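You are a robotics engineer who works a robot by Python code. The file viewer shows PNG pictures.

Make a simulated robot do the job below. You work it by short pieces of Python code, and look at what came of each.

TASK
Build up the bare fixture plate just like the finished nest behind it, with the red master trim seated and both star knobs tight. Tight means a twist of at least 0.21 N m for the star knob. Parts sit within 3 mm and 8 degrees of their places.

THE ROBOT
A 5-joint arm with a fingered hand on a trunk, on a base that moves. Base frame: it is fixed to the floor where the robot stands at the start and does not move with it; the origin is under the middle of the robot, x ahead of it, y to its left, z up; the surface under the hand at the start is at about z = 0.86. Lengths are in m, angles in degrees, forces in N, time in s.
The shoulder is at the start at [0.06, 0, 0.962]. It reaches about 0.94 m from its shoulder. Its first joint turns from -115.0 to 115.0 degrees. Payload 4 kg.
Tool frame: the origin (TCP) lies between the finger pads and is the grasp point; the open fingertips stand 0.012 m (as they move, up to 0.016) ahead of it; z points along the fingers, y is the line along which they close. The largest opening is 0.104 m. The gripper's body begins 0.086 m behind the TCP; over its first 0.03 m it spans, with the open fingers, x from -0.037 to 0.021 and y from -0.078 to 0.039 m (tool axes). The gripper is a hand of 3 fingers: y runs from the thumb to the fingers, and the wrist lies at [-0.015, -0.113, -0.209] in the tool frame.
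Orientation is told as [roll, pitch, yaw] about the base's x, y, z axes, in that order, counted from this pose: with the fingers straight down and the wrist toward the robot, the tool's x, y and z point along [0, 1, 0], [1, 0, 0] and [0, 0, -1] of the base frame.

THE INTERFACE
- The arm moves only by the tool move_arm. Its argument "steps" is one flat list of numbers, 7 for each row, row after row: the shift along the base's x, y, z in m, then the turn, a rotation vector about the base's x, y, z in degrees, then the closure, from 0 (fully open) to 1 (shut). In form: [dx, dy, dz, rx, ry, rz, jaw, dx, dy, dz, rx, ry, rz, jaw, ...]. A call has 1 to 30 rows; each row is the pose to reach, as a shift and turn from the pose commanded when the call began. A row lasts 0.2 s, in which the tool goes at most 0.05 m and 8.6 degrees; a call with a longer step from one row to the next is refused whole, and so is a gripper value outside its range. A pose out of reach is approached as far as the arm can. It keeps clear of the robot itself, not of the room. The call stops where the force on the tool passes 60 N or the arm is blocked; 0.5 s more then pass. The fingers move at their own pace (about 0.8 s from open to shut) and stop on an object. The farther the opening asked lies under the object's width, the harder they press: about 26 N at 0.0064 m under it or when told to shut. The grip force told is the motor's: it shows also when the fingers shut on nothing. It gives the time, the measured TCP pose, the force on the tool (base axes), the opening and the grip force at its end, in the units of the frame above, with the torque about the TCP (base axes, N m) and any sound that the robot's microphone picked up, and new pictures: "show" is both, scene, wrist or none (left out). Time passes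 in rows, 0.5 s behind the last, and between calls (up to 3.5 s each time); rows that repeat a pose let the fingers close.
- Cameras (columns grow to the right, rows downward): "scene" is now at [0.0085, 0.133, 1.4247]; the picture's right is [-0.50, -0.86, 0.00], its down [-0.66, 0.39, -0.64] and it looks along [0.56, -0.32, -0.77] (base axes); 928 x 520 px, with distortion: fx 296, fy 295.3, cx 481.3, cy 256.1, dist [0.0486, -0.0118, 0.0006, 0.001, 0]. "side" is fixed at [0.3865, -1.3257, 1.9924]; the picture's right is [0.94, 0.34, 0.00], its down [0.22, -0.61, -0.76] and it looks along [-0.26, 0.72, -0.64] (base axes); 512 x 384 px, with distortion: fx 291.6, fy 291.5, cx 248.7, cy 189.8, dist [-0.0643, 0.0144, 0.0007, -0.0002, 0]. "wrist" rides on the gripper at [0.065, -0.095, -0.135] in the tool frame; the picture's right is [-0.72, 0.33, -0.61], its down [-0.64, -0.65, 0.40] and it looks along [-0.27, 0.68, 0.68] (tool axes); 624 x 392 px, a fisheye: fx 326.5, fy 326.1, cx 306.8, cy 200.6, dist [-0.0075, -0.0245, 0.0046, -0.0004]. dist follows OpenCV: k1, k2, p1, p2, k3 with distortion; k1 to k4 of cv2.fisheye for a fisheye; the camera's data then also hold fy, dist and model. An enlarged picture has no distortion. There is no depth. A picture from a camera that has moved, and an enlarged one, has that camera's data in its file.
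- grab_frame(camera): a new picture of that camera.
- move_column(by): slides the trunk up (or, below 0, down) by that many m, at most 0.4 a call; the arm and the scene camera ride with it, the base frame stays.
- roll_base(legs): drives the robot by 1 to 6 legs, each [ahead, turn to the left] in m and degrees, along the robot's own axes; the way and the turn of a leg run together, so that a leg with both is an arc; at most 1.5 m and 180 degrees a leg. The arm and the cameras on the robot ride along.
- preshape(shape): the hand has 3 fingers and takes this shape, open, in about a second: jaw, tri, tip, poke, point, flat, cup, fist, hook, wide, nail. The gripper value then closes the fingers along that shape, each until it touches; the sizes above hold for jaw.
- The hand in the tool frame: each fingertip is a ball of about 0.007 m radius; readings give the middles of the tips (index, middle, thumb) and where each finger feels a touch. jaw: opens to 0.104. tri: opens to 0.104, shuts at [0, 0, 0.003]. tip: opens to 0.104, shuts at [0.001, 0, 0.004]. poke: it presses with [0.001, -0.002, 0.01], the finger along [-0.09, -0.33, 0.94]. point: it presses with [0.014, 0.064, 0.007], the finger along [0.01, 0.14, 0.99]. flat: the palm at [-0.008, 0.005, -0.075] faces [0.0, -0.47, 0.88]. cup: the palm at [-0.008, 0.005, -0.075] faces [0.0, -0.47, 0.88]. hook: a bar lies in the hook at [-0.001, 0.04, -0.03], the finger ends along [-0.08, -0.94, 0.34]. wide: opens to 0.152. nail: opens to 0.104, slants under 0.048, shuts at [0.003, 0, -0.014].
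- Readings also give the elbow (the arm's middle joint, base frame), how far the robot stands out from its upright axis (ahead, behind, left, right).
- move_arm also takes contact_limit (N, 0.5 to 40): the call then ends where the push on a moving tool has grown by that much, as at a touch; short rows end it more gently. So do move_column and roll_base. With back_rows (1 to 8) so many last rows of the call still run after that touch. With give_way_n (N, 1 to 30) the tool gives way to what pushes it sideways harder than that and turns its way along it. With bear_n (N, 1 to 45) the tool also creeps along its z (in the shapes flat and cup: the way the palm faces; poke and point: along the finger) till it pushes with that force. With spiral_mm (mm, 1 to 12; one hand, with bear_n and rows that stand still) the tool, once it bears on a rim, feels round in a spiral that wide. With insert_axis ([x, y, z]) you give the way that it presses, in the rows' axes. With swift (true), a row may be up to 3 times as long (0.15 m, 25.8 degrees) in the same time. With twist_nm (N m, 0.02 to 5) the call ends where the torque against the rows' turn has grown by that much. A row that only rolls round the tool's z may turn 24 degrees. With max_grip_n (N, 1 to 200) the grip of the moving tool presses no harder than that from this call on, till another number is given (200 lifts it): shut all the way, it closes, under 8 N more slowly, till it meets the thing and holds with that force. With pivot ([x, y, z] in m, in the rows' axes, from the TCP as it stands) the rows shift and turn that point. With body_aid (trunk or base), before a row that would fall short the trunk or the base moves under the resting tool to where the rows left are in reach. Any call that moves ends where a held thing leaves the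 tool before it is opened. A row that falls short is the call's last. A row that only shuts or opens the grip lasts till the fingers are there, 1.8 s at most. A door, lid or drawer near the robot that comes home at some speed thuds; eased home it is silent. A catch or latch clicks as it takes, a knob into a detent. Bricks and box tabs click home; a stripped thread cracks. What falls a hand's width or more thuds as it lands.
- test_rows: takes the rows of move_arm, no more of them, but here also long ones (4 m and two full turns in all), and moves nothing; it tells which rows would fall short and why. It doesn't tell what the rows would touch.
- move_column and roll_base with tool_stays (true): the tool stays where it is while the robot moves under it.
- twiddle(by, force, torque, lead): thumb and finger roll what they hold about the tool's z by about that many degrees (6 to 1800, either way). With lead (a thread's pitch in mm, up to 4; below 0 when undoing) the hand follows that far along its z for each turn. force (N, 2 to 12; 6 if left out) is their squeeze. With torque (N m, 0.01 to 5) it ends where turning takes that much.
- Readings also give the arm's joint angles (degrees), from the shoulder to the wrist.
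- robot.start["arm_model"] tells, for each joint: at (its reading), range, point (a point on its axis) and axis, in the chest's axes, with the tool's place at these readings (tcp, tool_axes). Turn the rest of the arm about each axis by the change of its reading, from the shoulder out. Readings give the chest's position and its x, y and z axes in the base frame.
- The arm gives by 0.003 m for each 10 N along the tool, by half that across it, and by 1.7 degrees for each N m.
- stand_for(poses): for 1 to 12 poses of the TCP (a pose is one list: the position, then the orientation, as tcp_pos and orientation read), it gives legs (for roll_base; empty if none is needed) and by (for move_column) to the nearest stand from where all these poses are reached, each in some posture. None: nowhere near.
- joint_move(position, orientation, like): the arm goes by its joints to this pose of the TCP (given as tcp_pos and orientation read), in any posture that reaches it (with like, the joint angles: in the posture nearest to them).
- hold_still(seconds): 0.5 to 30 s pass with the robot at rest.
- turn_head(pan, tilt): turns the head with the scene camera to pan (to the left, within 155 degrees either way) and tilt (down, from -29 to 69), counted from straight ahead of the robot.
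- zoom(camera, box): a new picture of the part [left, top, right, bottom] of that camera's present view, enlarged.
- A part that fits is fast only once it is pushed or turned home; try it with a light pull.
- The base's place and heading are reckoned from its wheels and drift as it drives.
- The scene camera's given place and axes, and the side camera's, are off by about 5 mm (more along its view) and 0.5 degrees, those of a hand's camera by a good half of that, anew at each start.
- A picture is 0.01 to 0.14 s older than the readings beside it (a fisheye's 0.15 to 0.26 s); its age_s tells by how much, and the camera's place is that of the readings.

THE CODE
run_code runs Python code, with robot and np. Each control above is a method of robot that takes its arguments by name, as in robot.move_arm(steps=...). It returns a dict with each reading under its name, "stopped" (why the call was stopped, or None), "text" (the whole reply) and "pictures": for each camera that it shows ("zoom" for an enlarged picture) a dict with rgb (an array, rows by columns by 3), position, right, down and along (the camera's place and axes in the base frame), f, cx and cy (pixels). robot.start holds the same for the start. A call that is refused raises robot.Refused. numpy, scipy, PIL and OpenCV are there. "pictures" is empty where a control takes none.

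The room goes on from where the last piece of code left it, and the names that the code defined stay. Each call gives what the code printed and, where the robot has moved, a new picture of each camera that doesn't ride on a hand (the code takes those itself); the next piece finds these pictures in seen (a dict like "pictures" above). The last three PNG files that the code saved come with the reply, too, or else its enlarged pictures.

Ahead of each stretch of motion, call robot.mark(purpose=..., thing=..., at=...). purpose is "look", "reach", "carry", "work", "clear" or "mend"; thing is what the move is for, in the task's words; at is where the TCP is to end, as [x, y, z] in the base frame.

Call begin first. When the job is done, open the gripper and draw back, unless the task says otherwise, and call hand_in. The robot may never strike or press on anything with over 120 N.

Request:
begin()

```text
The code runs in /workdir/runs/start0.
time_s: 0.0
tcp_pos: [0.5843, -0.3371, 1.2033]
orientation: [0.1, 0.0, -34.3]
wrist_force: [-0.1, -0.1, 0.2]
ft_torque: [0.0, 0.0, 0.03]
gripper_width: 0.1034
grasp_force: 0.0
shape: jaw
fingertips: [[0.0061, 0.058, 0.0041], [-0.0117, 0.0591, 0.0032], [0.0001, -0.0594, 0.0017]]
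joint angles: [34.1, 28.9, 0.0, 38.4, 0.0, 75.7, 0.2]
elbow: [0.2203, -0.1082, 1.2425]
trunk travel left (down, up): [-0.475, 0.515]
robot x, y, heading: [-0.0012, 0.0013, 0.0]
stands out: [0.647, 0.286, 0.326, 0.396]
chest position: [-0.0001, -0.0006, 0.9615]
chest axes: [[1.0, 0.0, 0.0], [0.0, 1.0, 0.0], [0.0, 0.0, 1.0]]
head pan, tilt: [-30.2, 50.1]
at 0 s; pictures: scene, side
```

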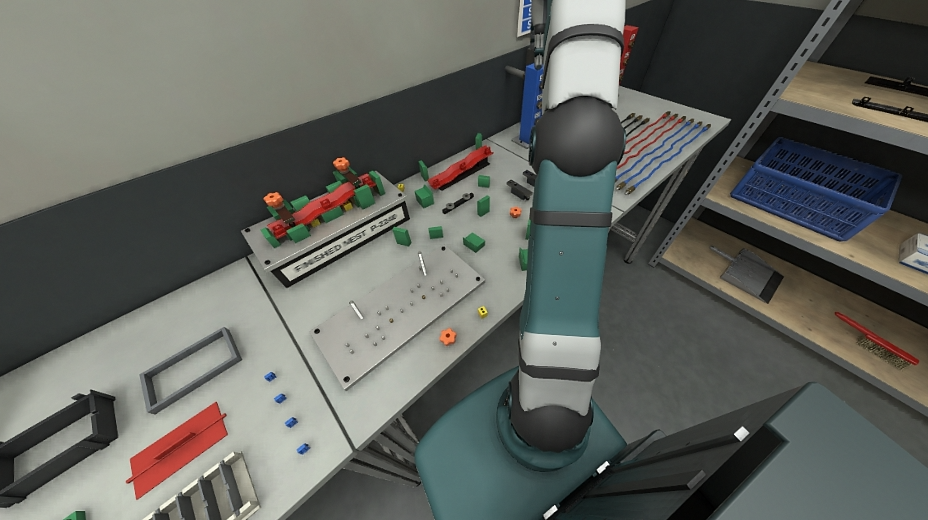

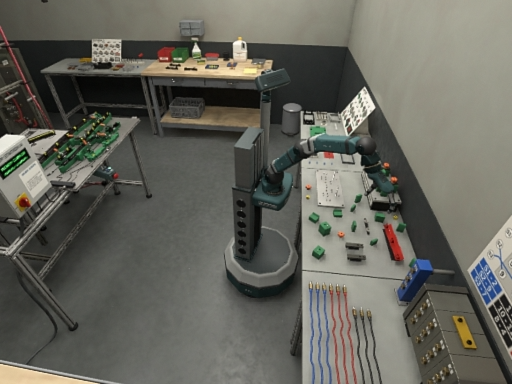

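```python
import json
s=robot.start
print({k:(v if k not in('pictures','text') else None) for k,v in s.items()})
from PIL import Image
def save(im,name):
    Image.fromarray(im).save(name)
z=robot.zoom(camera='scene',box=[235,140,425,295])
print(z['text']); print({k:v for k,v in z['pictures']['zoom'].items() if k!='rgb'}, z['pictures']['zoom']['rgb'].shape)
z2=robot.zoom(camera='scene',box=[300,235,500,395])
z3=robot.zoom(camera='scene',box=[385,125,545,275])
```

```text
{'stopped': None, 'text': None, 'time_s': 0.0, 'tcp_pos': [0.5843, -0.3371, 1.2033], 'orientation': [0.1, 0.0, -34.3], 'wrist_force': [-0.1, -0.1, 0.2], 'ft_torque': [0.0, 0.0, 0.03], 'gripper_width': 0.1034, 'grasp_force': 0.0, 'shape': 'jaw', 'fingertips': [[0.0061, 0.058, 0.0041], [-0.0117, 0.0591, 0.0032], [0.0001, -0.0594, 0.0017]], 'joint angles': [34.1, 28.9, 0.0, 38.4, 0.0, 75.7, 0.2], 'elbow': [0.2203, -0.1082, 1.2425], 'trunk travel left (down, up)': [-0.475, 0.515], 'robot x, y, heading': [-0.0012, 0.0013, 0.0], 'stands out': [0.647, 0.286, 0.326, 0.396], 'chest position': [-0.0001, -0.0006, 0.9615], 'chest axes': [[1.0, 0.0, 0.0], [0.0, 1.0, 0.0], [0.0, 0.0, 1.0]], 'head pan, tilt': [-30.2, 50.1], 'pictures': None, 'arm_model': {'at': [34.13, 28.93, 0.0, 38.42, 0.0, 75.65, 0.2], 'range': [[-112.0, 112.0], [-18.0, 155.0], [0.0, 0.0], [2.0, 147.0], [0.0, 0.0], [-115.0, 115.0], [-172.0, 172.0]], 'point': [[0.06, 0.0, -0.0999], [0.06, 0.0, 0.0001], [0.1007, -0.0276, 0.0892], [0.2229, -0.1104, 0.279], [0.2977, -0.1611, 0.3572], [0.4819, -0.286, 0.4501], [0.5168, -0.3096, 0.3942]], 'axis': [[0.0, 0.0, -1.0], [0.5611, 0.8277, 0.0], [0.0, 0.0, 0.0], [0.5611, 0.8277, 0.0], [0.0, 0.0, 0.0], [0.5611, 0.8277, 0.0], [0.4982, -0.3377, -0.7986]], 'slides': [False, False, False, False, False, False, False],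 'tcp': [0.5844, -0.3371, 0.2409], 'tool_axes': [[0.5634, 0.8262, 0.0021], [0.8262, -0.5634, 0.0001], [0.0013, 0.0017, -1.0]]}}
3.36 times; it has an f, cx and cy of its own
{'position': array([0.0085, 0.133 , 1.4247]), 'right': array([-0.5025, -0.8646,  0.    ]), 'down': array([-0.6628,  0.3852, -0.642 ]), 'along': array([ 0.5551, -0.3226, -0.7667]), 'f': 993.9, 'cx': 961.3, 'cy': 387.6, 'age_s': 0.017} (518, 928, 3)
at 0 s; pictures: 002_zoom.png, 003_zoom.png, 004_zoom.png
```

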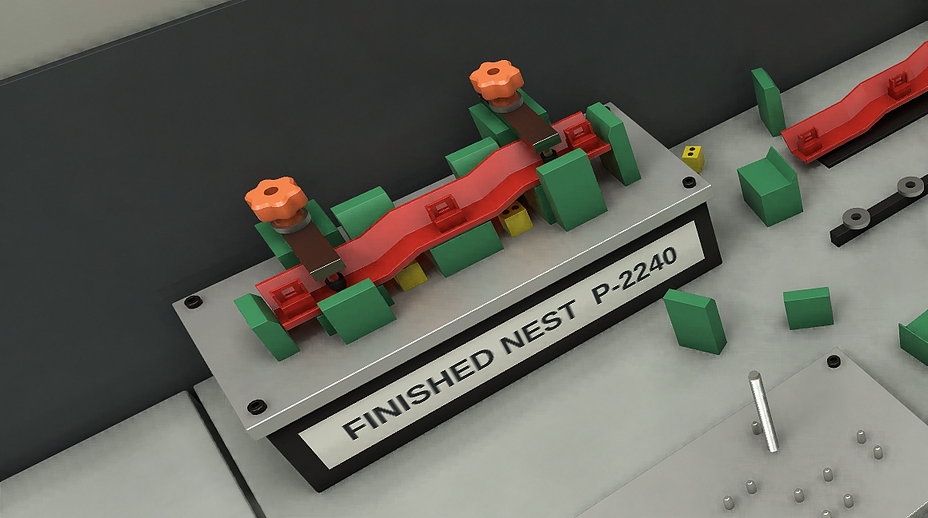

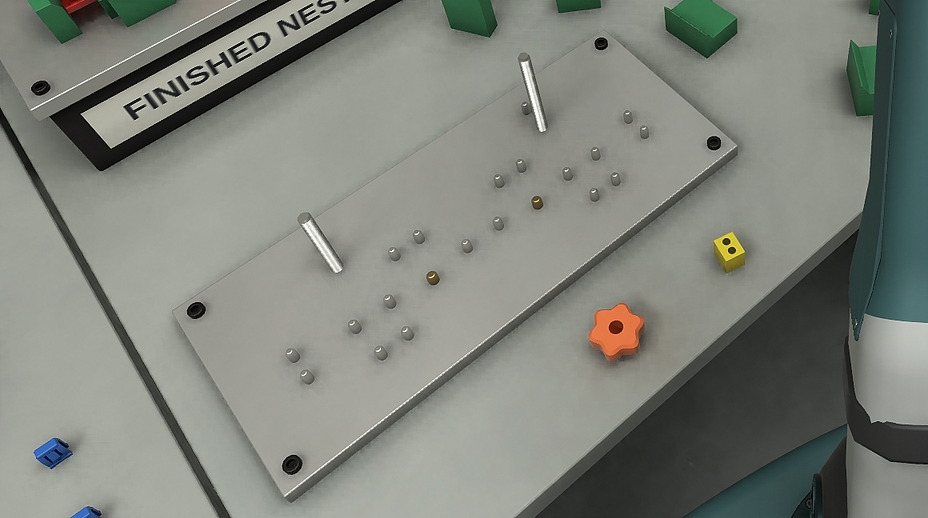

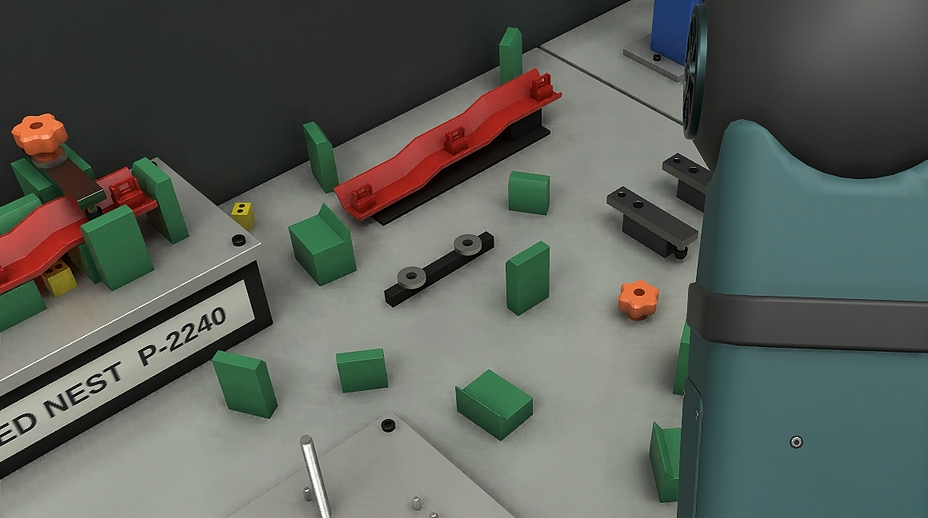

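```python
import cv2, os
def Z(cam,box,name=None):
    z=robot.zoom(camera=cam,box=box)['pictures']['zoom']
    if name: save(z['rgb'],name)
    return z
a=Z('scene',[250,180,330,255],'a.png')
b=Z('scene',[315,148,395,223],'b.png')
c=Z('side',[295,160,425,275],'c.png')
print(a['f'],c['f'],a['rgb'].shape,c['rgb'].shape)
print(os.listdir('.'))
```

```text
2068.1 947.9 (518, 928, 3) (384, 512, 3)
['now.json', '.link', '.new', 'a.png', '.mark', 'c.png', '.shown', 'printed.txt', 'pics', 'b.png']
at 0 s; pictures: a.png, b.png, c.png
```

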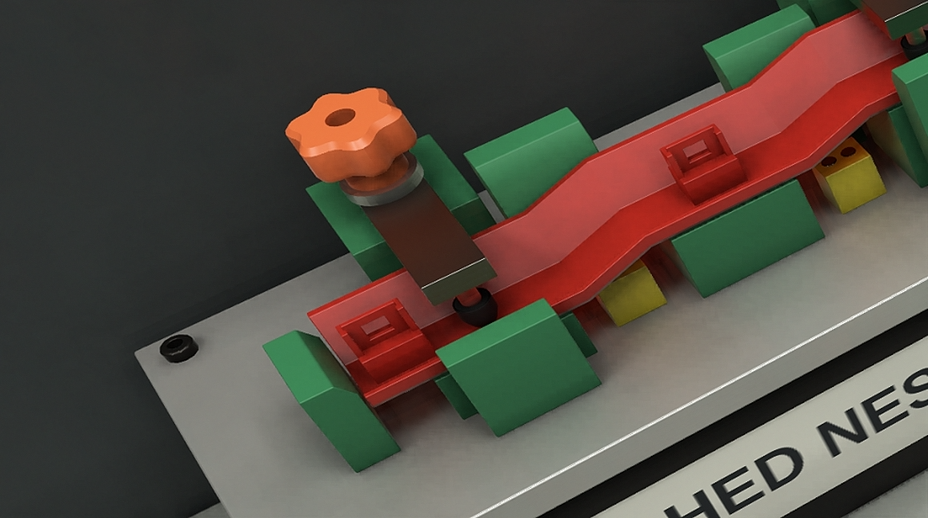

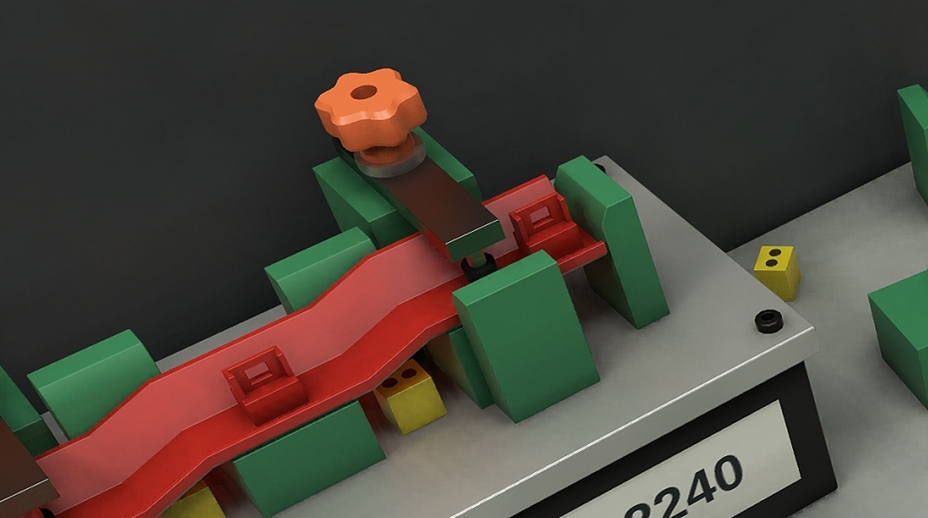

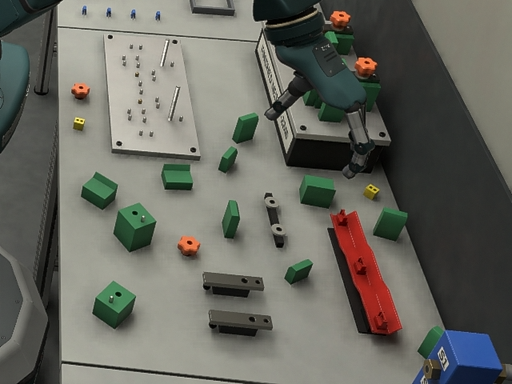

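```python
w=robot.grab_frame(camera='wrist')
print(w['text'])
pw=w['pictures']['wrist']; print({k:v for k,v in pw.items() if k!='rgb'})
save(cv2.resize(pw['rgb'],None,fx=2,fy=2,interpolation=cv2.INTER_CUBIC),'w.png')
for r in ([0,0,0,0,0,2,0],[0,0,0,0,0,5,0],[0,0,0,0,0,10,0],[0,0,0,0,0,30,0],[0,0,0,0,0,90,0],[0,0,0,0,0,179,0],[-0.1,0.337,-0.25,0,0,34.3,0]):
    print(r, robot.test_rows(steps=r)['text'])
print({k:v for k,v in robot.start['pictures']['scene'].items() if k!='rgb'})
print([m for m in dir(robot) if not m.startswith('_')])
```

```text
taken
{'position': array([ 0.5423, -0.2303,  1.3384]), 'right': array([-0.1378, -0.7782,  0.6127]), 'down': array([-0.8998, -0.1602, -0.4059]), 'along': array([ 0.414 , -0.6073, -0.6781]), 'f': 326.5, 'cx': 306.8, 'cy': 200.6, 'fy': 326.1, 'dist': array([-0.0075, -0.0245,  0.0046, -0.0004]), 'model': 'fisheye', 'age_s': 0.183}
[0, 0, 0, 0, 0, 2, 0] every row is in reach
fingertips at the last pose, as now bent (base frame): [[0.637, -0.363, 1.2], [0.628, -0.378, 1.199], [0.535, -0.306, 1.201]]
[0, 0, 0, 0, 0, 5, 0] would fall short: row 1 (row 1: the arm is stretched; short by 0.002 m and 3.0 degrees; no clear posture reaches the last pose from here; it does with the base -0.1 m ahead and 0.0 to the left and the trunk moved by 0.3; with body_aid the robot looks for a place from which the rows are in reach)
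fingertips at the last pose, as now bent (base frame): [[0.638, -0.36, 1.2], [0.631, -0.376, 1.199], [0.533, -0.308, 1.201]]
[0, 0, 0, 0, 0, 10, 0] would fall short: row 1 (row 1: the arm is stretched; short by 0.002 m and 8.0 degrees; no clear posture reaches the last pose from here; with body_aid the robot looks for a place from which the rows are in reach)
fingertips at the last pose, as now bent (base frame): [[0.64, -0.356, 1.2], [0.634, -0.371, 1.199], [0.531, -0.313, 1.201]]
[0, 0, 0, 0, 0, 30, 0] would fall short: row 1 (row 1: the arm is stretched; short by 0.002 m and 27.0 degrees; no clear posture reaches the last pose from here; with body_aid the robot looks for a place from which the rows are in reach)
fingertips at the last pose, as now bent (base frame): [[0.643, -0.335, 1.2], [0.642, -0.352, 1.199], [0.526, -0.333, 1.201]]
[0, 0, 0, 0, 0, 90, 0] would fall short: row 1 (row 1: the arm is stretched; short by 0.002 m and 88.0 degrees; no clear posture reaches the last pose from here; with body_aid the robot looks for a place from which the rows are in reach)
fingertips at the last pose, as now bent (base frame): [[0.612, -0.286, 1.2], [0.627, -0.295, 1.199], [0.551, -0.386, 1.201]]
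[0, 0, 0, 0, 0, 179, 0] would fall short: row 1 (row 1: the arm is stretched; short by 0.002 m and 177.0 degrees; no clear posture reaches the last pose from here; with body_aid the robot looks for a place from which the rows are in reach)
fingertips at the last pose, as now bent (base frame): [[0.534, -0.309, 1.2], [0.543, -0.294, 1.199], [0.633, -0.371, 1.201]]
[-0.1, 0.337, -0.25, 0, 0, 34.3, 0] would fall short: row 1 (row 1: the arm can't take that pose from this posture; short by 0.299 m and 25.0 degrees; no clear posture reaches the last pose from here; it does with the tool turned by [0.0, 30.0, 0.0] degrees about the base axes; with body_aid the robot looks for a place from which the rows are in reach)
fingertips at the last pose, as now bent (base frame): [[0.542, 0.006, 0.95], [0.543, -0.011, 0.949], [0.425, 0.0, 0.951]]
{'position': array([0.0085, 0.133 , 1.4247]), 'right': array([-0.5025, -0.8646,  0.    ]), 'down': array([-0.6628,  0.3852, -0.642 ]), 'along': array([ 0.5551, -0.3226, -0.7667]), 'f': 296.0, 'cx': 481.3, 'cy': 256.1, 'fy': 295.3, 'dist': array([ 0.0486, -0.0118,  0.0006,  0.001 ,  0.    ]), 'model': 'radial', 'age_s': 0.017}
['Refused', 'start']
at 0 s; pictures: scene, side, w.png
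```

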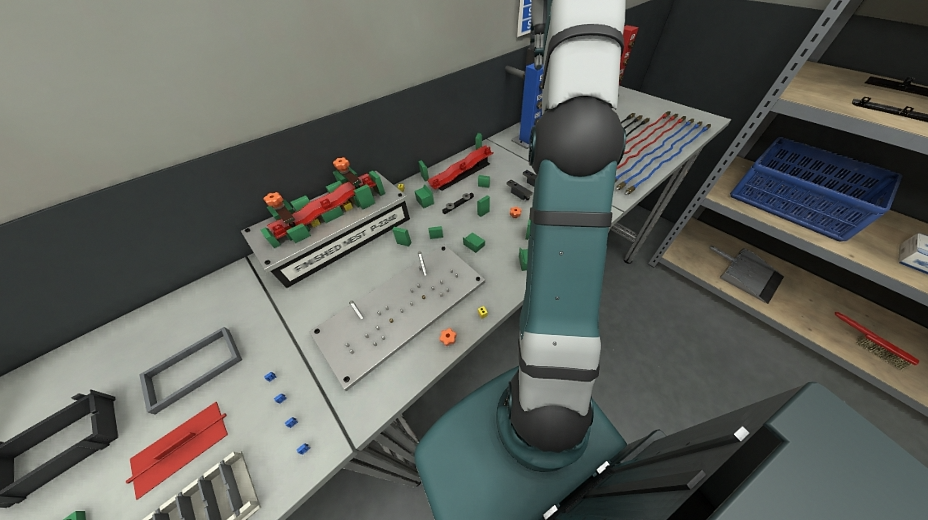

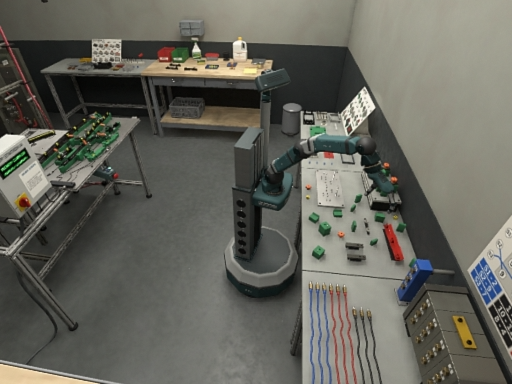

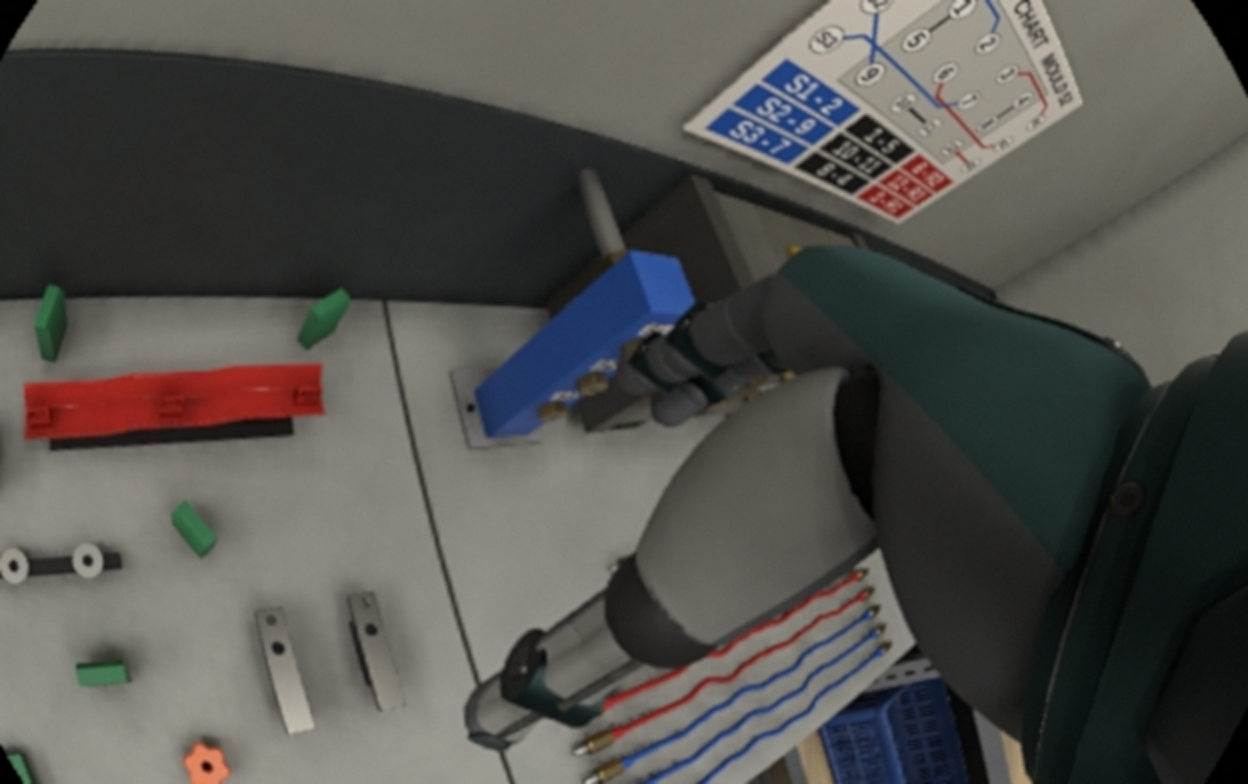

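```python
lib=r'''
import numpy as np, cv2, pickle, os
from PIL import Image, ImageDraw
from scipy.spatial.transform import Rotation as Rot
from scipy.optimize import least_squares
np.set_printoptions(precision=4,suppress=True,linewidth=160)
def save(im,name): Image.fromarray(im).save(name)
def camR(p):
    R=np.array([p['right'],p['down'],p['along']],float)
    u,s,vt=np.linalg.svd(R); return u@vt
def proj(p,X):
    X=np.atleast_2d(np.array(X,float)); c=(X-p['position'])@camR(p).T
    x=c[:,0]/c[:,2]; y=c[:,1]/c[:,2]
    m=p.get('model')
    if m=='fisheye':
        r=np.hypot(c[:,0],c[:,1]); th=np.arctan2(r,c[:,2]); k=p['dist']
        td=th*(1+k[0]*th**2+k[1]*th**4+k[2]*th**6+k[3]*th**8)
        x=c[:,0]/np.maximum(r,1e-9)*td; y=c[:,1]/np.maximum(r,1e-9)*td
    elif m=='radial':
        k=p['dist']; r2=x*x+y*y; d=1+k[0]*r2+k[1]*r2**2+k[4]*r2**3
        x,y=x*d+2*k[2]*x*y+k[3]*(r2+2*x*x), y*d+k[2]*(r2+2*y*y)+2*k[3]*x*y
    return np.c_[p['f']*x+p['cx'],p.get('fy',p['f'])*y+p['cy']]
def ray(p,uv):
    uv=np.atleast_2d(np.array(uv,float)); m=p.get('model')
    K=np.array([[p['f'],0,p['cx']],[0,p.get('fy',p['f']),p['cy']],[0,0,1]])
    if m=='fisheye': n=cv2.fisheye.undistortPoints(uv[:,None,:],K,np.array(p['dist']))[:,0]
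    elif m=='radial': n=cv2.undistortPoints(uv[:,None,:],K,np.array(p['dist']))[:,0]
    else: n=(uv-[p['cx'],p['cy']])/p['f']
    d=np.c_[n,np.ones(len(n))]@camR(p)
    return d/np.linalg.norm(d,axis=1)[:,None]
def onz(p,uv,z):
    d=ray(p,uv); t=(z-p['position'][2])/d[:,2]
    return p['position']+d*t[:,None]
def tri(obs):
    A=np.zeros((3,3)); b=np.zeros(3)
    for p,uv in obs:
        d=ray(p,uv)[0]; M=np.eye(3)-np.outer(d,d); A+=M; b+=M@p['position']
    X=np.linalg.solve(A,b)
    return X,[float(np.linalg.norm(np.cross(ray(p,uv)[0],X-p['position']))) for p,uv in obs]
def Rz(a): return Rot.from_euler('z',a,degrees=True).as_matrix()
def Ry(a): return Rot.from_euler('y',a,degrees=True).as_matrix()
def Rx(a): return Rot.from_euler('x',a,degrees=True).as_matrix()
R0=np.array([[0,1,0],[1,0,0],[0,0,-1.]]).T
def ori2R(o): return Rot.from_euler('xyz',o,degrees=True).as_matrix()@R0
def R2ori(R): return Rot.from_matrix(R@R0.T).as_euler('xyz',degrees=True)
'''
open('lib.py','w').write(lib); exec(lib)
P={}
P['pl1']=Z('scene',[305,300,430,392],'a.png')
P['pl2']=Z('scene',[385,240,500,325],'b.png')
P['pls']=Z('side',[303,163,373,215],'c.png')
for k in P: print(k,P[k]['f'],P[k]['cx'],P[k]['cy'])
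```

```text
pl1 1678.2 1100.5 -245.5
pl2 1806.1 699.4 98.1
pls 2090.8 -390.3 197.9
at 0 s; pictures: a.png, b.png, c.png
```

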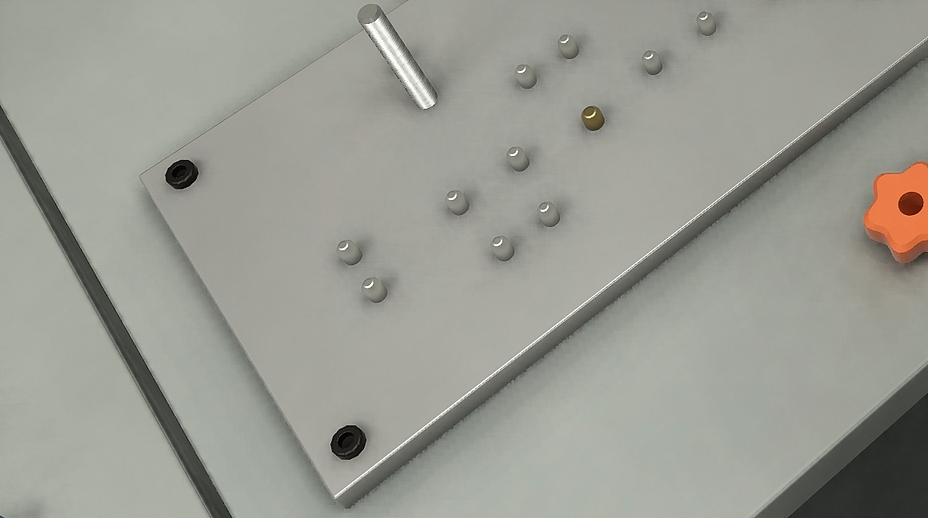

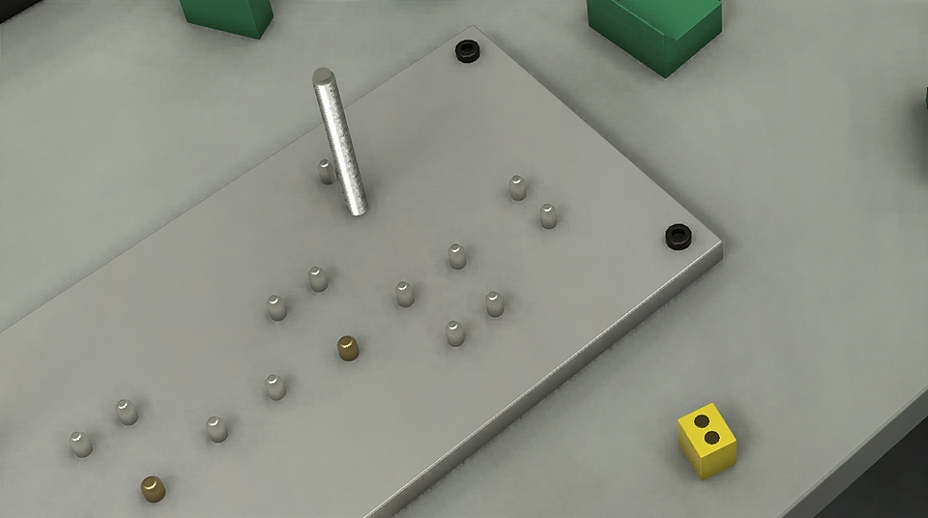

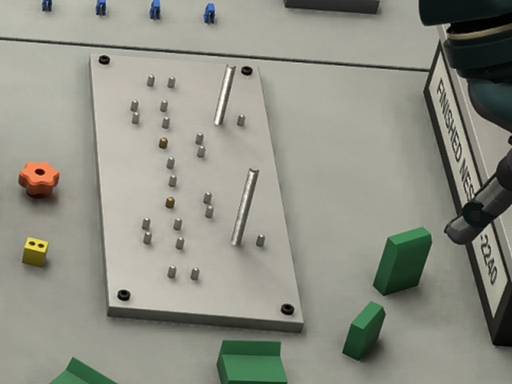

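```python
T=[('scrBL',[(P['pl1'],(181,172)),(P['pls'],(247,69))]),
('scrFL',[(P['pl1'],(348,440)),(P['pls'],(104,58))]),
('scrBR',[(P['pl2'],(467,49)),(P['pls'],(287,307))]),
('scrFR',[(P['pl2'],(678,234)),(P['pls'],(124,293))]),
('studL',[(P['pl1'],(369,13)),(P['pls'],(231,66))]),
('studR',[(P['pl2'],(323,75)),(P['pls'],(254,169))]),
('cFR',[(P['pl2'],(722,241)),(P['pls'],(108,307))]),
('cFRb',[(P['pl2'],(722,257)),(P['pls'],(109,317))]),
('cBR',[(P['pl2'],(474,25)),(P['pls'],(302,323))]),
('cFL',[(P['pl1'],(335,498)),(P['pls'],(91,54))]),
('cBL',[(P['pl1'],(139,176)),(P['pls'],(259,66))]),
('brassR',[(P['pl2'],(346,341)),(P['pls'],(170,198))]),
('yel',[(P['pl2'],(707,429)),(P['pls'],(36,244))]),
('knob',[(P['pl1'],(910,203)),(P['pls'],(39,172))]),
]
for n,o in T: print(n,*tri(o))
P['p1']=Z('scene',[385,180,505,260],'a.png')
P['p2']=Z('scene',[410,128,530,208],'b.png')
P['p3']=Z('scene',[440,180,560,275],'c.png')
```

```text
scrBL [0.408  0.2816 0.8727] [0.0025865310866974114, 0.0025865310866975493]
scrFL [0.2844 0.2535 0.8736] [0.0028664769622620285, 0.0028664769622620927]
scrBR [ 0.4758 -0.0287  0.8775] [0.0012216162575688328, 0.0012216162575688916]
scrFR [ 0.3533 -0.0567  0.878 ] [0.0017692596876492505, 0.0017692596876493134]
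studL [0.394  0.1987 0.9309] [0.0017923820331986415, 0.0017923820331987356]
studR [0.4286 0.041  0.9494] [0.001088129428893269, 0.0010881294288932186]
cFR [ 0.3446 -0.0711  0.8732] [0.0011423126417119734, 0.0011423126417118919]
cFRb [ 0.346  -0.0711  0.8624] [0.002244236612528407, 0.002244236612528397]
cBR [ 0.4893 -0.0382  0.8734] [0.0008414215289069928, 0.0008414215289069862]
cFL [0.2715 0.2629 0.8682] [0.0032177197661574213, 0.0032177197661572626]
cBL [0.4175 0.2963 0.868 ] [0.0028080070766603334, 0.002808007076660264]
brassR [0.3703 0.0687 0.8806] [0.0016998929317945638, 0.0016998929317944963]
yel [ 0.2769 -0.0241  0.8792] [0.0021628025985557845, 0.002162802598555716]
knob [0.2621 0.0634 0.8823] [0.0020323298288563853, 0.0020323298288562565]
at 0 s; pictures: a.png, b.png, c.png
```

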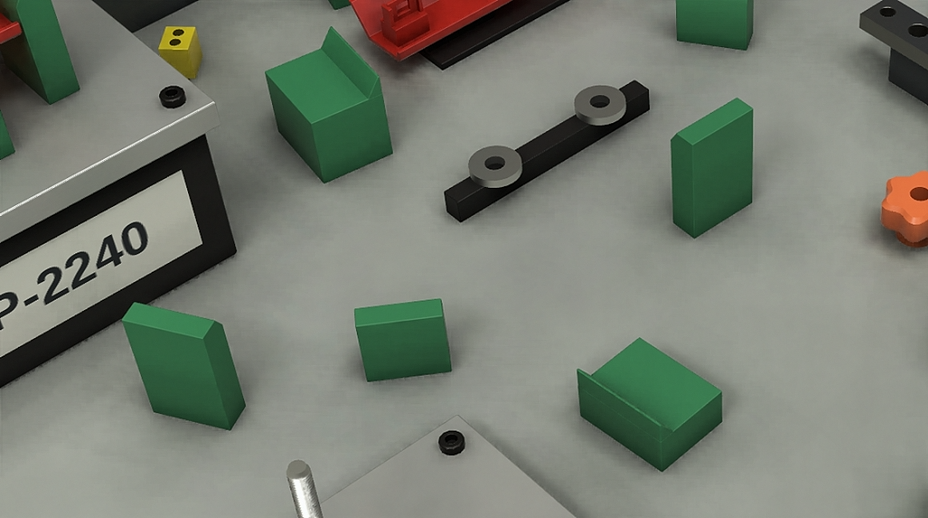

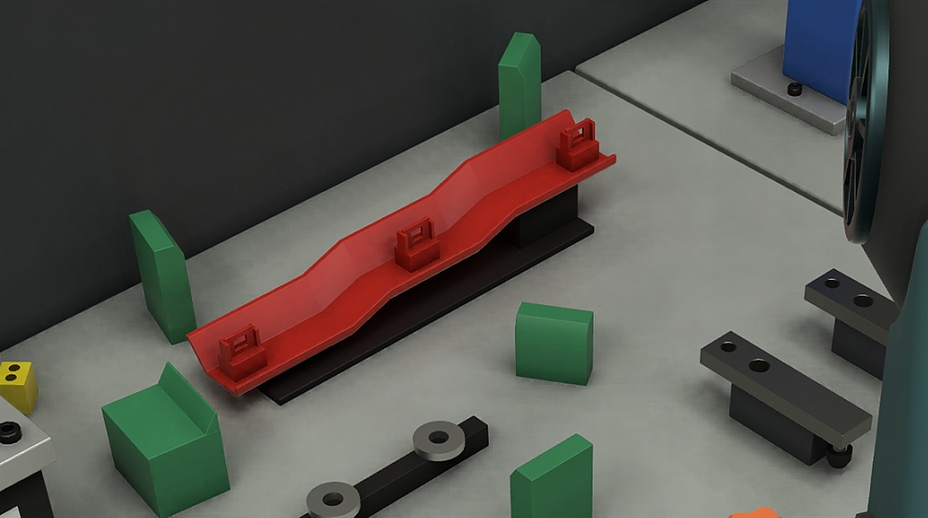

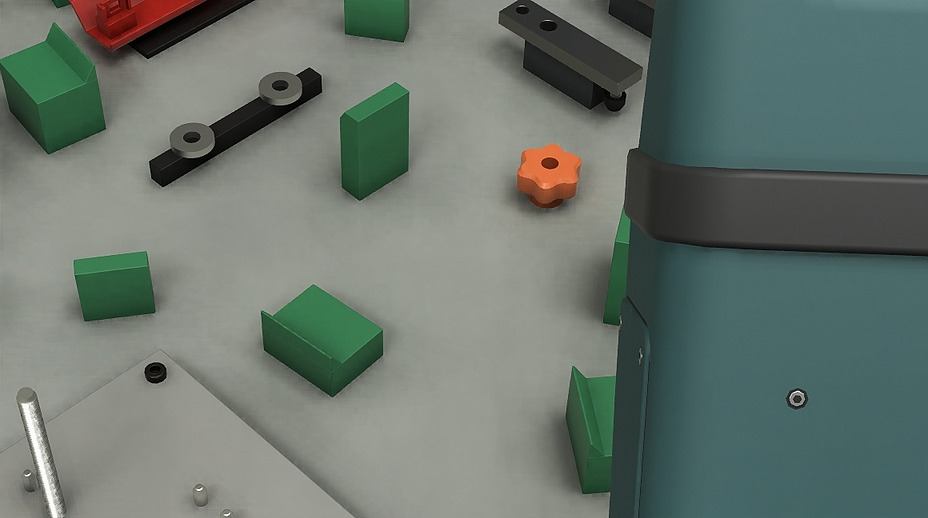

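```python
P['s1']=Z('side',[300,205,364,265],'a.png')
P['s2']=Z('side',[342,190,412,250],'b.png')
P['s3']=Z('side',[340,218,425,275],'c.png')
for k in ['s1','s2','s3']:
    print(P[k]['f'])
for k,n in zip(['s1','s2','s3'],'abc'):
    save(cv2.resize(P[k]['rgb'],None,fx=2,fy=2,interpolation=cv2.INTER_CUBIC),n+'.png')
```

```text
1836.6
1826.1
1672.2
at 0 s; pictures: a.png, b.png, c.png
```

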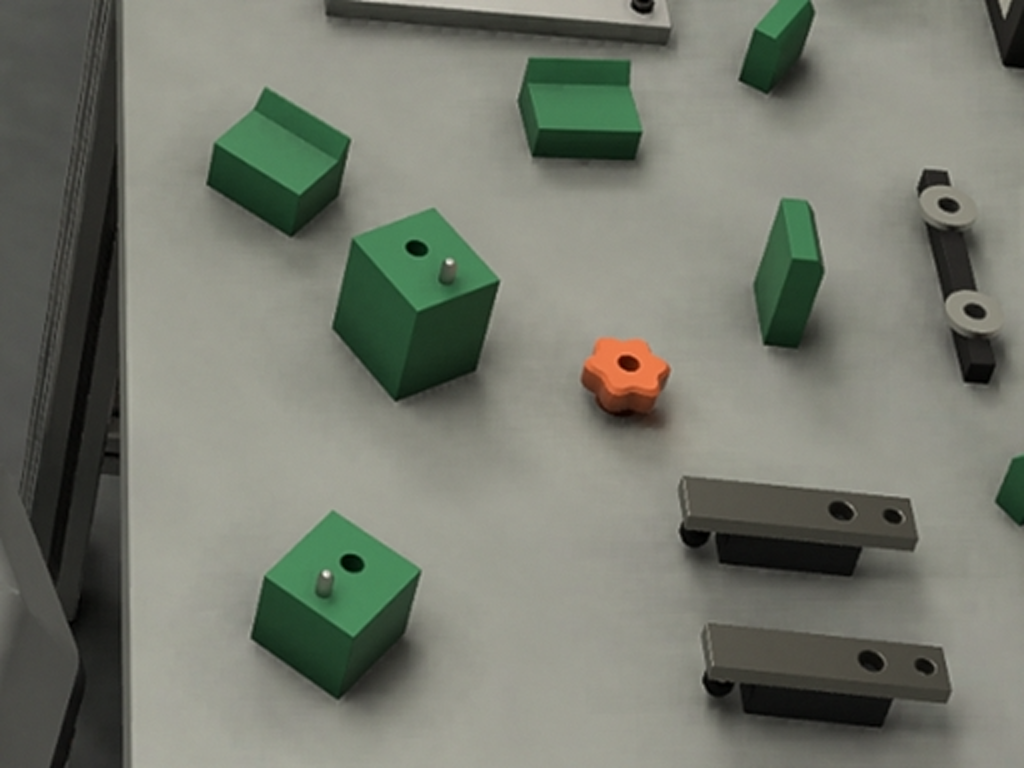

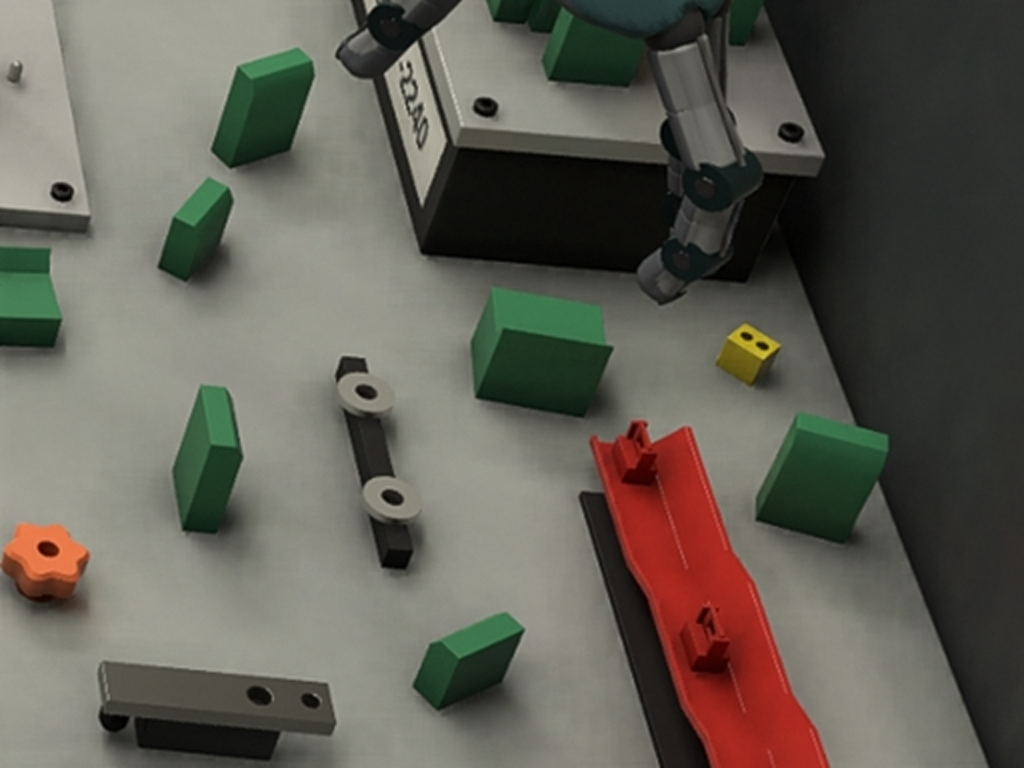

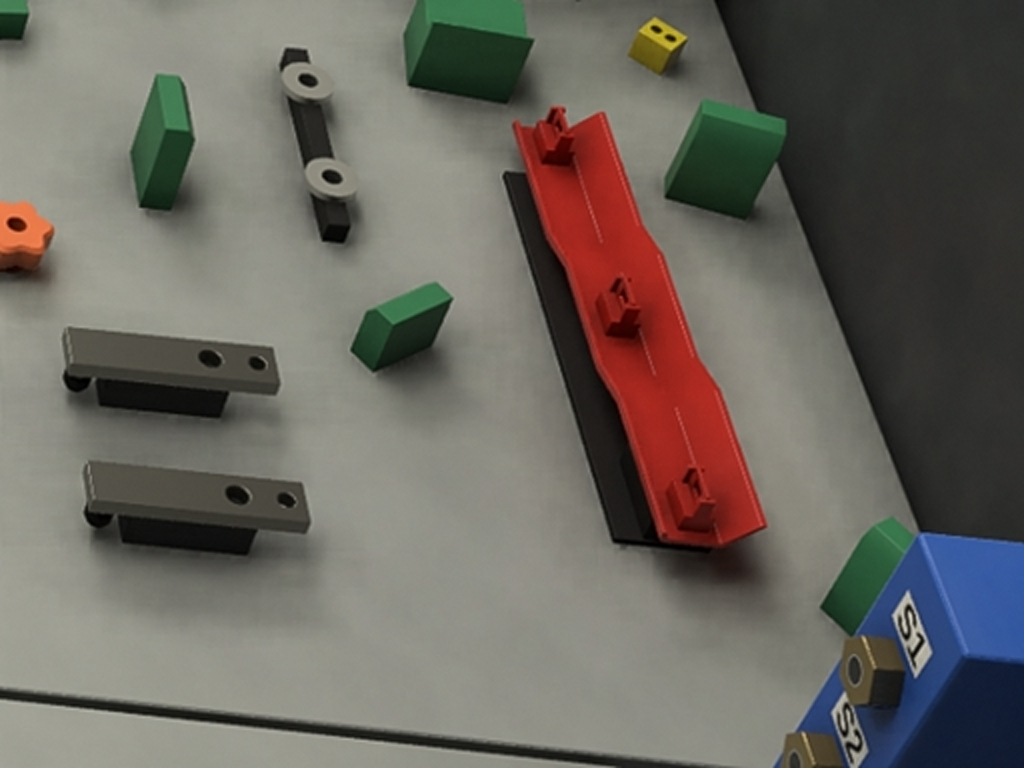

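```python
def up2(p,k=2):
    q=dict(p); q['f']=p['f']*k; q['cx']=(p['cx']+.5)*k-.5; q['cy']=(p['cy']+.5)*k-.5
    if 'fy' in p: q['fy']=p['fy']*k
    q['rgb']=cv2.resize(p['rgb'],None,fx=k,fy=k,interpolation=cv2.INTER_CUBIC); return q
S1,S2,S3=up2(P['s1']),up2(P['s2']),up2(P['s3'])
ZT=0.86
def hgt(p,uvb,uvt,z=ZT):
    b=onz(p,uvb,z)[0]; d=ray(p,uvt)[0]; c=p['position']
    t=((b-c)[:2]@d[:2])/(d[:2]@d[:2]); return (c+t*d)[2]-z
def rep(n,p,pts,z=ZT):
    X=onz(p,pts,z); print(n,X[:,:2].round(4).tolist(),[ (round(1000*np.linalg.norm(X[i+1]-X[i]),1), round(np.degrees(np.arctan2(*(X[i+1]-X[i])[1::-1])),1)) for i in range(len(X)-1)])
p1,p2,p3=P['p1'],P['p2'],P['p3']
rep('G1',p1,[(154,412),(231,430),(245,405)]); print(hgt(p1,(245,405),(223,323)),hgt(p1,(231,430),(205,339)))
rep('G2',p1,[(367,381),(451,371)]); print(hgt(p1,(451,371),(443,311)))
rep('G3',p1,[(673,221),(694,237),(752,202)]); print(hgt(p1,(694,237),(692,144)),hgt(p1,(673,221),(671,140)))
rep('G4',p2,[(517,376),(587,385),(592,369)]); print(hgt(p2,(587,385),(588,329)),hgt(p2,(592,369),(593,311)))
rep('G5',S2,[(756,519),(845,541),(852,517)]); print(hgt(S2,(756,519),(789,440)))
rep('S1',p1,[(280,140),(325,182),(392,153)]); print(hgt(p1,(325,182),(312,122)),hgt(p1,(392,153),(380,79)))
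rep('S2',p1,[(581,416),(662,471),(722,421)]); print(hgt(p1,(722,421),(722,392)),hgt(p1,(581,416),(577,369)))
rep('S3',S1,[(208,184),(291,235),(338,193)]); print(hgt(S1,(291,235),(298,194)),hgt(S1,(338,193),(350,139)))
rep('S2s',S1,[(519,103),(533,156),(635,159)]); print(hgt(S1,(635,159),(641,132)))
rep('R1',S1,[(333,326),(397,399),(475,370)]); print(hgt(S1,(397,399),(417,311)))
rep('R2',S1,[(252,636),(339,697),(405,634)]); print(hgt(S1,(339,697),(353,637)))
rep('edge',P['pl1'],[(750,513),(927,362)])
rep('edge',robot.start['pictures']['scene'],[(354,448),(522,297),(729,119)])
rep('wall',p2,[(0,348),(570,70)])
rep('nest',a,[(134,352)],0.93)
print(tri([(p1,(172,95)),(S2,(485,104))]),tri([(p1,(216,102)),(S2,(461,127))]),tri([(p1,(236,252)),(S2,(423,251))]))
```

```text
G1 [[0.5625, 0.0613], [0.538, 0.0384], [0.5478, 0.0286]] [(np.float64(33.5), np.float64(-136.8)), (np.float64(13.8), np.float64(-44.8))]
0.046103986445722556 0.05110653924683539
G2 [[0.5355, -0.0188], [0.5235, -0.0505]] [(np.float64(33.9), np.float64(-110.7))]
0.033985781258095704
G3 [[0.5564, -0.1729], [0.543, -0.1757], [0.5497, -0.209]] [(np.float64(13.7), np.float64(-168.3)), (np.float64(34.0), np.float64(-78.6))]
0.05141448582827457 0.04504658242114168
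G4 [[0.6666, -0.2381], [0.644, -0.2633], [0.6533, -0.2717]] [(np.float64(33.8), np.float64(-132.0)), (np.float64(12.6), np.float64(-42.0))]
0.0314414622818151 0.03256839312982318
G5 [[0.768, -0.1131], [0.8019, -0.1135], [0.8052, -0.0984]] [(np.float64(33.9), np.float64(-0.7)), (np.float64(15.4), np.float64(77.6))]
0.0461037768778102
S1 [[0.6932, -0.0457], [0.6563, -0.052], [0.6594, -0.0859]] [(np.float64(37.5), np.float64(-170.3)), (np.float64(34.0), np.float64(-84.7))]
0.03382282011755822 0.041322006877267614
S2 [[0.4752, -0.0846], [0.434, -0.0982], [0.4448, -0.1316]] [(np.float64(43.4), np.float64(-161.7)), (np.float64(35.1), np.float64(-72.1))]
0.016833983308092826 0.027013162803221302
S3 [[0.3165, -0.1874], [0.355, -0.205], [0.3695, -0.1738]] [(np.float64(42.3), np.float64(-24.5)), (np.float64(34.4), np.float64(65.1))]
0.024506840995314305 0.03251114252261844
S2s [[0.4347, -0.0925], [0.4446, -0.1232], [0.486, -0.1101]] [(np.float64(32.3), np.float64(-72.1)), (np.float64(43.4), np.float64(17.6))]
0.016069456399365634
R1 [[0.3802, -0.2499], [0.4109, -0.2802], [0.4382, -0.2541]] [(np.float64(43.2), np.float64(-44.6)), (np.float64(37.8), np.float64(43.8))]
0.05196057248777197
R2 [[0.3777, -0.4162], [0.4132, -0.4328], [0.4318, -0.3956]] [(np.float64(39.2), np.float64(-25.1)), (np.float64(41.6), np.float64(63.4))]
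0.03579952992611768
edge [[0.2011, 0.1501], [0.216, 0.08]] [(np.float64(71.7), np.float64(-78.0))]
edge [[0.1749, 0.2702], [0.269, -0.1231], [0.5363, -1.2782]] [(np.float64(404.4), np.float64(-76.6)), (np.float64(1185.6), np.float64(-77.0))]
wall [[0.8109, -0.0335], [0.8971, -0.4047]] [(np.float64(381.1), np.float64(-76.9))]
nest [[0.7097, 0.3632]] []
(array([0.6359, 0.0081, 0.9464]), [0.00041130638224390386, 0.00041130638224384764]) (array([ 0.6276, -0.0064,  0.9429]), [0.00033220897005126784, 0.00033220897005112885]) (array([0.6315, 0.0001, 0.8637]), [0.0014792373417600348, 0.0014792373417599294])
at 0 s; pictures: none, as the robot has not moved
```

```python
P['w1']=Z('wrist',[0,130,180,240],'a.png')
P['w2']=Z('wrist',[0,240,210,390],'b.png')
P['w3']=Z('wrist',[110,130,215,196],'c.png')
for k in ['w1','w2','w3']: print({kk:v for kk,v in P[k].items() if kk!='rgb'},P[k]['rgb'].shape)
```

```text
{'position': array([ 0.5423, -0.2303,  1.3384]), 'right': array([-0.1378, -0.7782,  0.6127]), 'down': array([-0.8998, -0.1602, -0.4059]), 'along': array([ 0.414 , -0.6073, -0.6781]), 'f': 578.8, 'cx': 861.2, 'cy': 356.9, 'age_s': 0.183} (624, 624, 3)
{'position': array([ 0.5423, -0.2303,  1.3384]), 'right': array([-0.1378, -0.7782,  0.6127]), 'down': array([-0.8998, -0.1602, -0.4059]), 'along': array([ 0.414 , -0.6073, -0.6781]), 'f': 309.0, 'cx': 662.5, 'cy': -38.9, 'age_s': 0.183} (624, 624, 3)
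{'position': array([ 0.5423, -0.2303,  1.3384]), 'right': array([-0.1378, -0.7782,  0.6127]), 'down': array([-0.8998, -0.1602, -0.4059]), 'along': array([ 0.414 , -0.6073, -0.6781]), 'f': 1489.0, 'cx': 1054.3, 'cy': 511.7, 'age_s': 0.183} (624, 624, 3)
at 0 s; pictures: a.png, b.png, c.png
```

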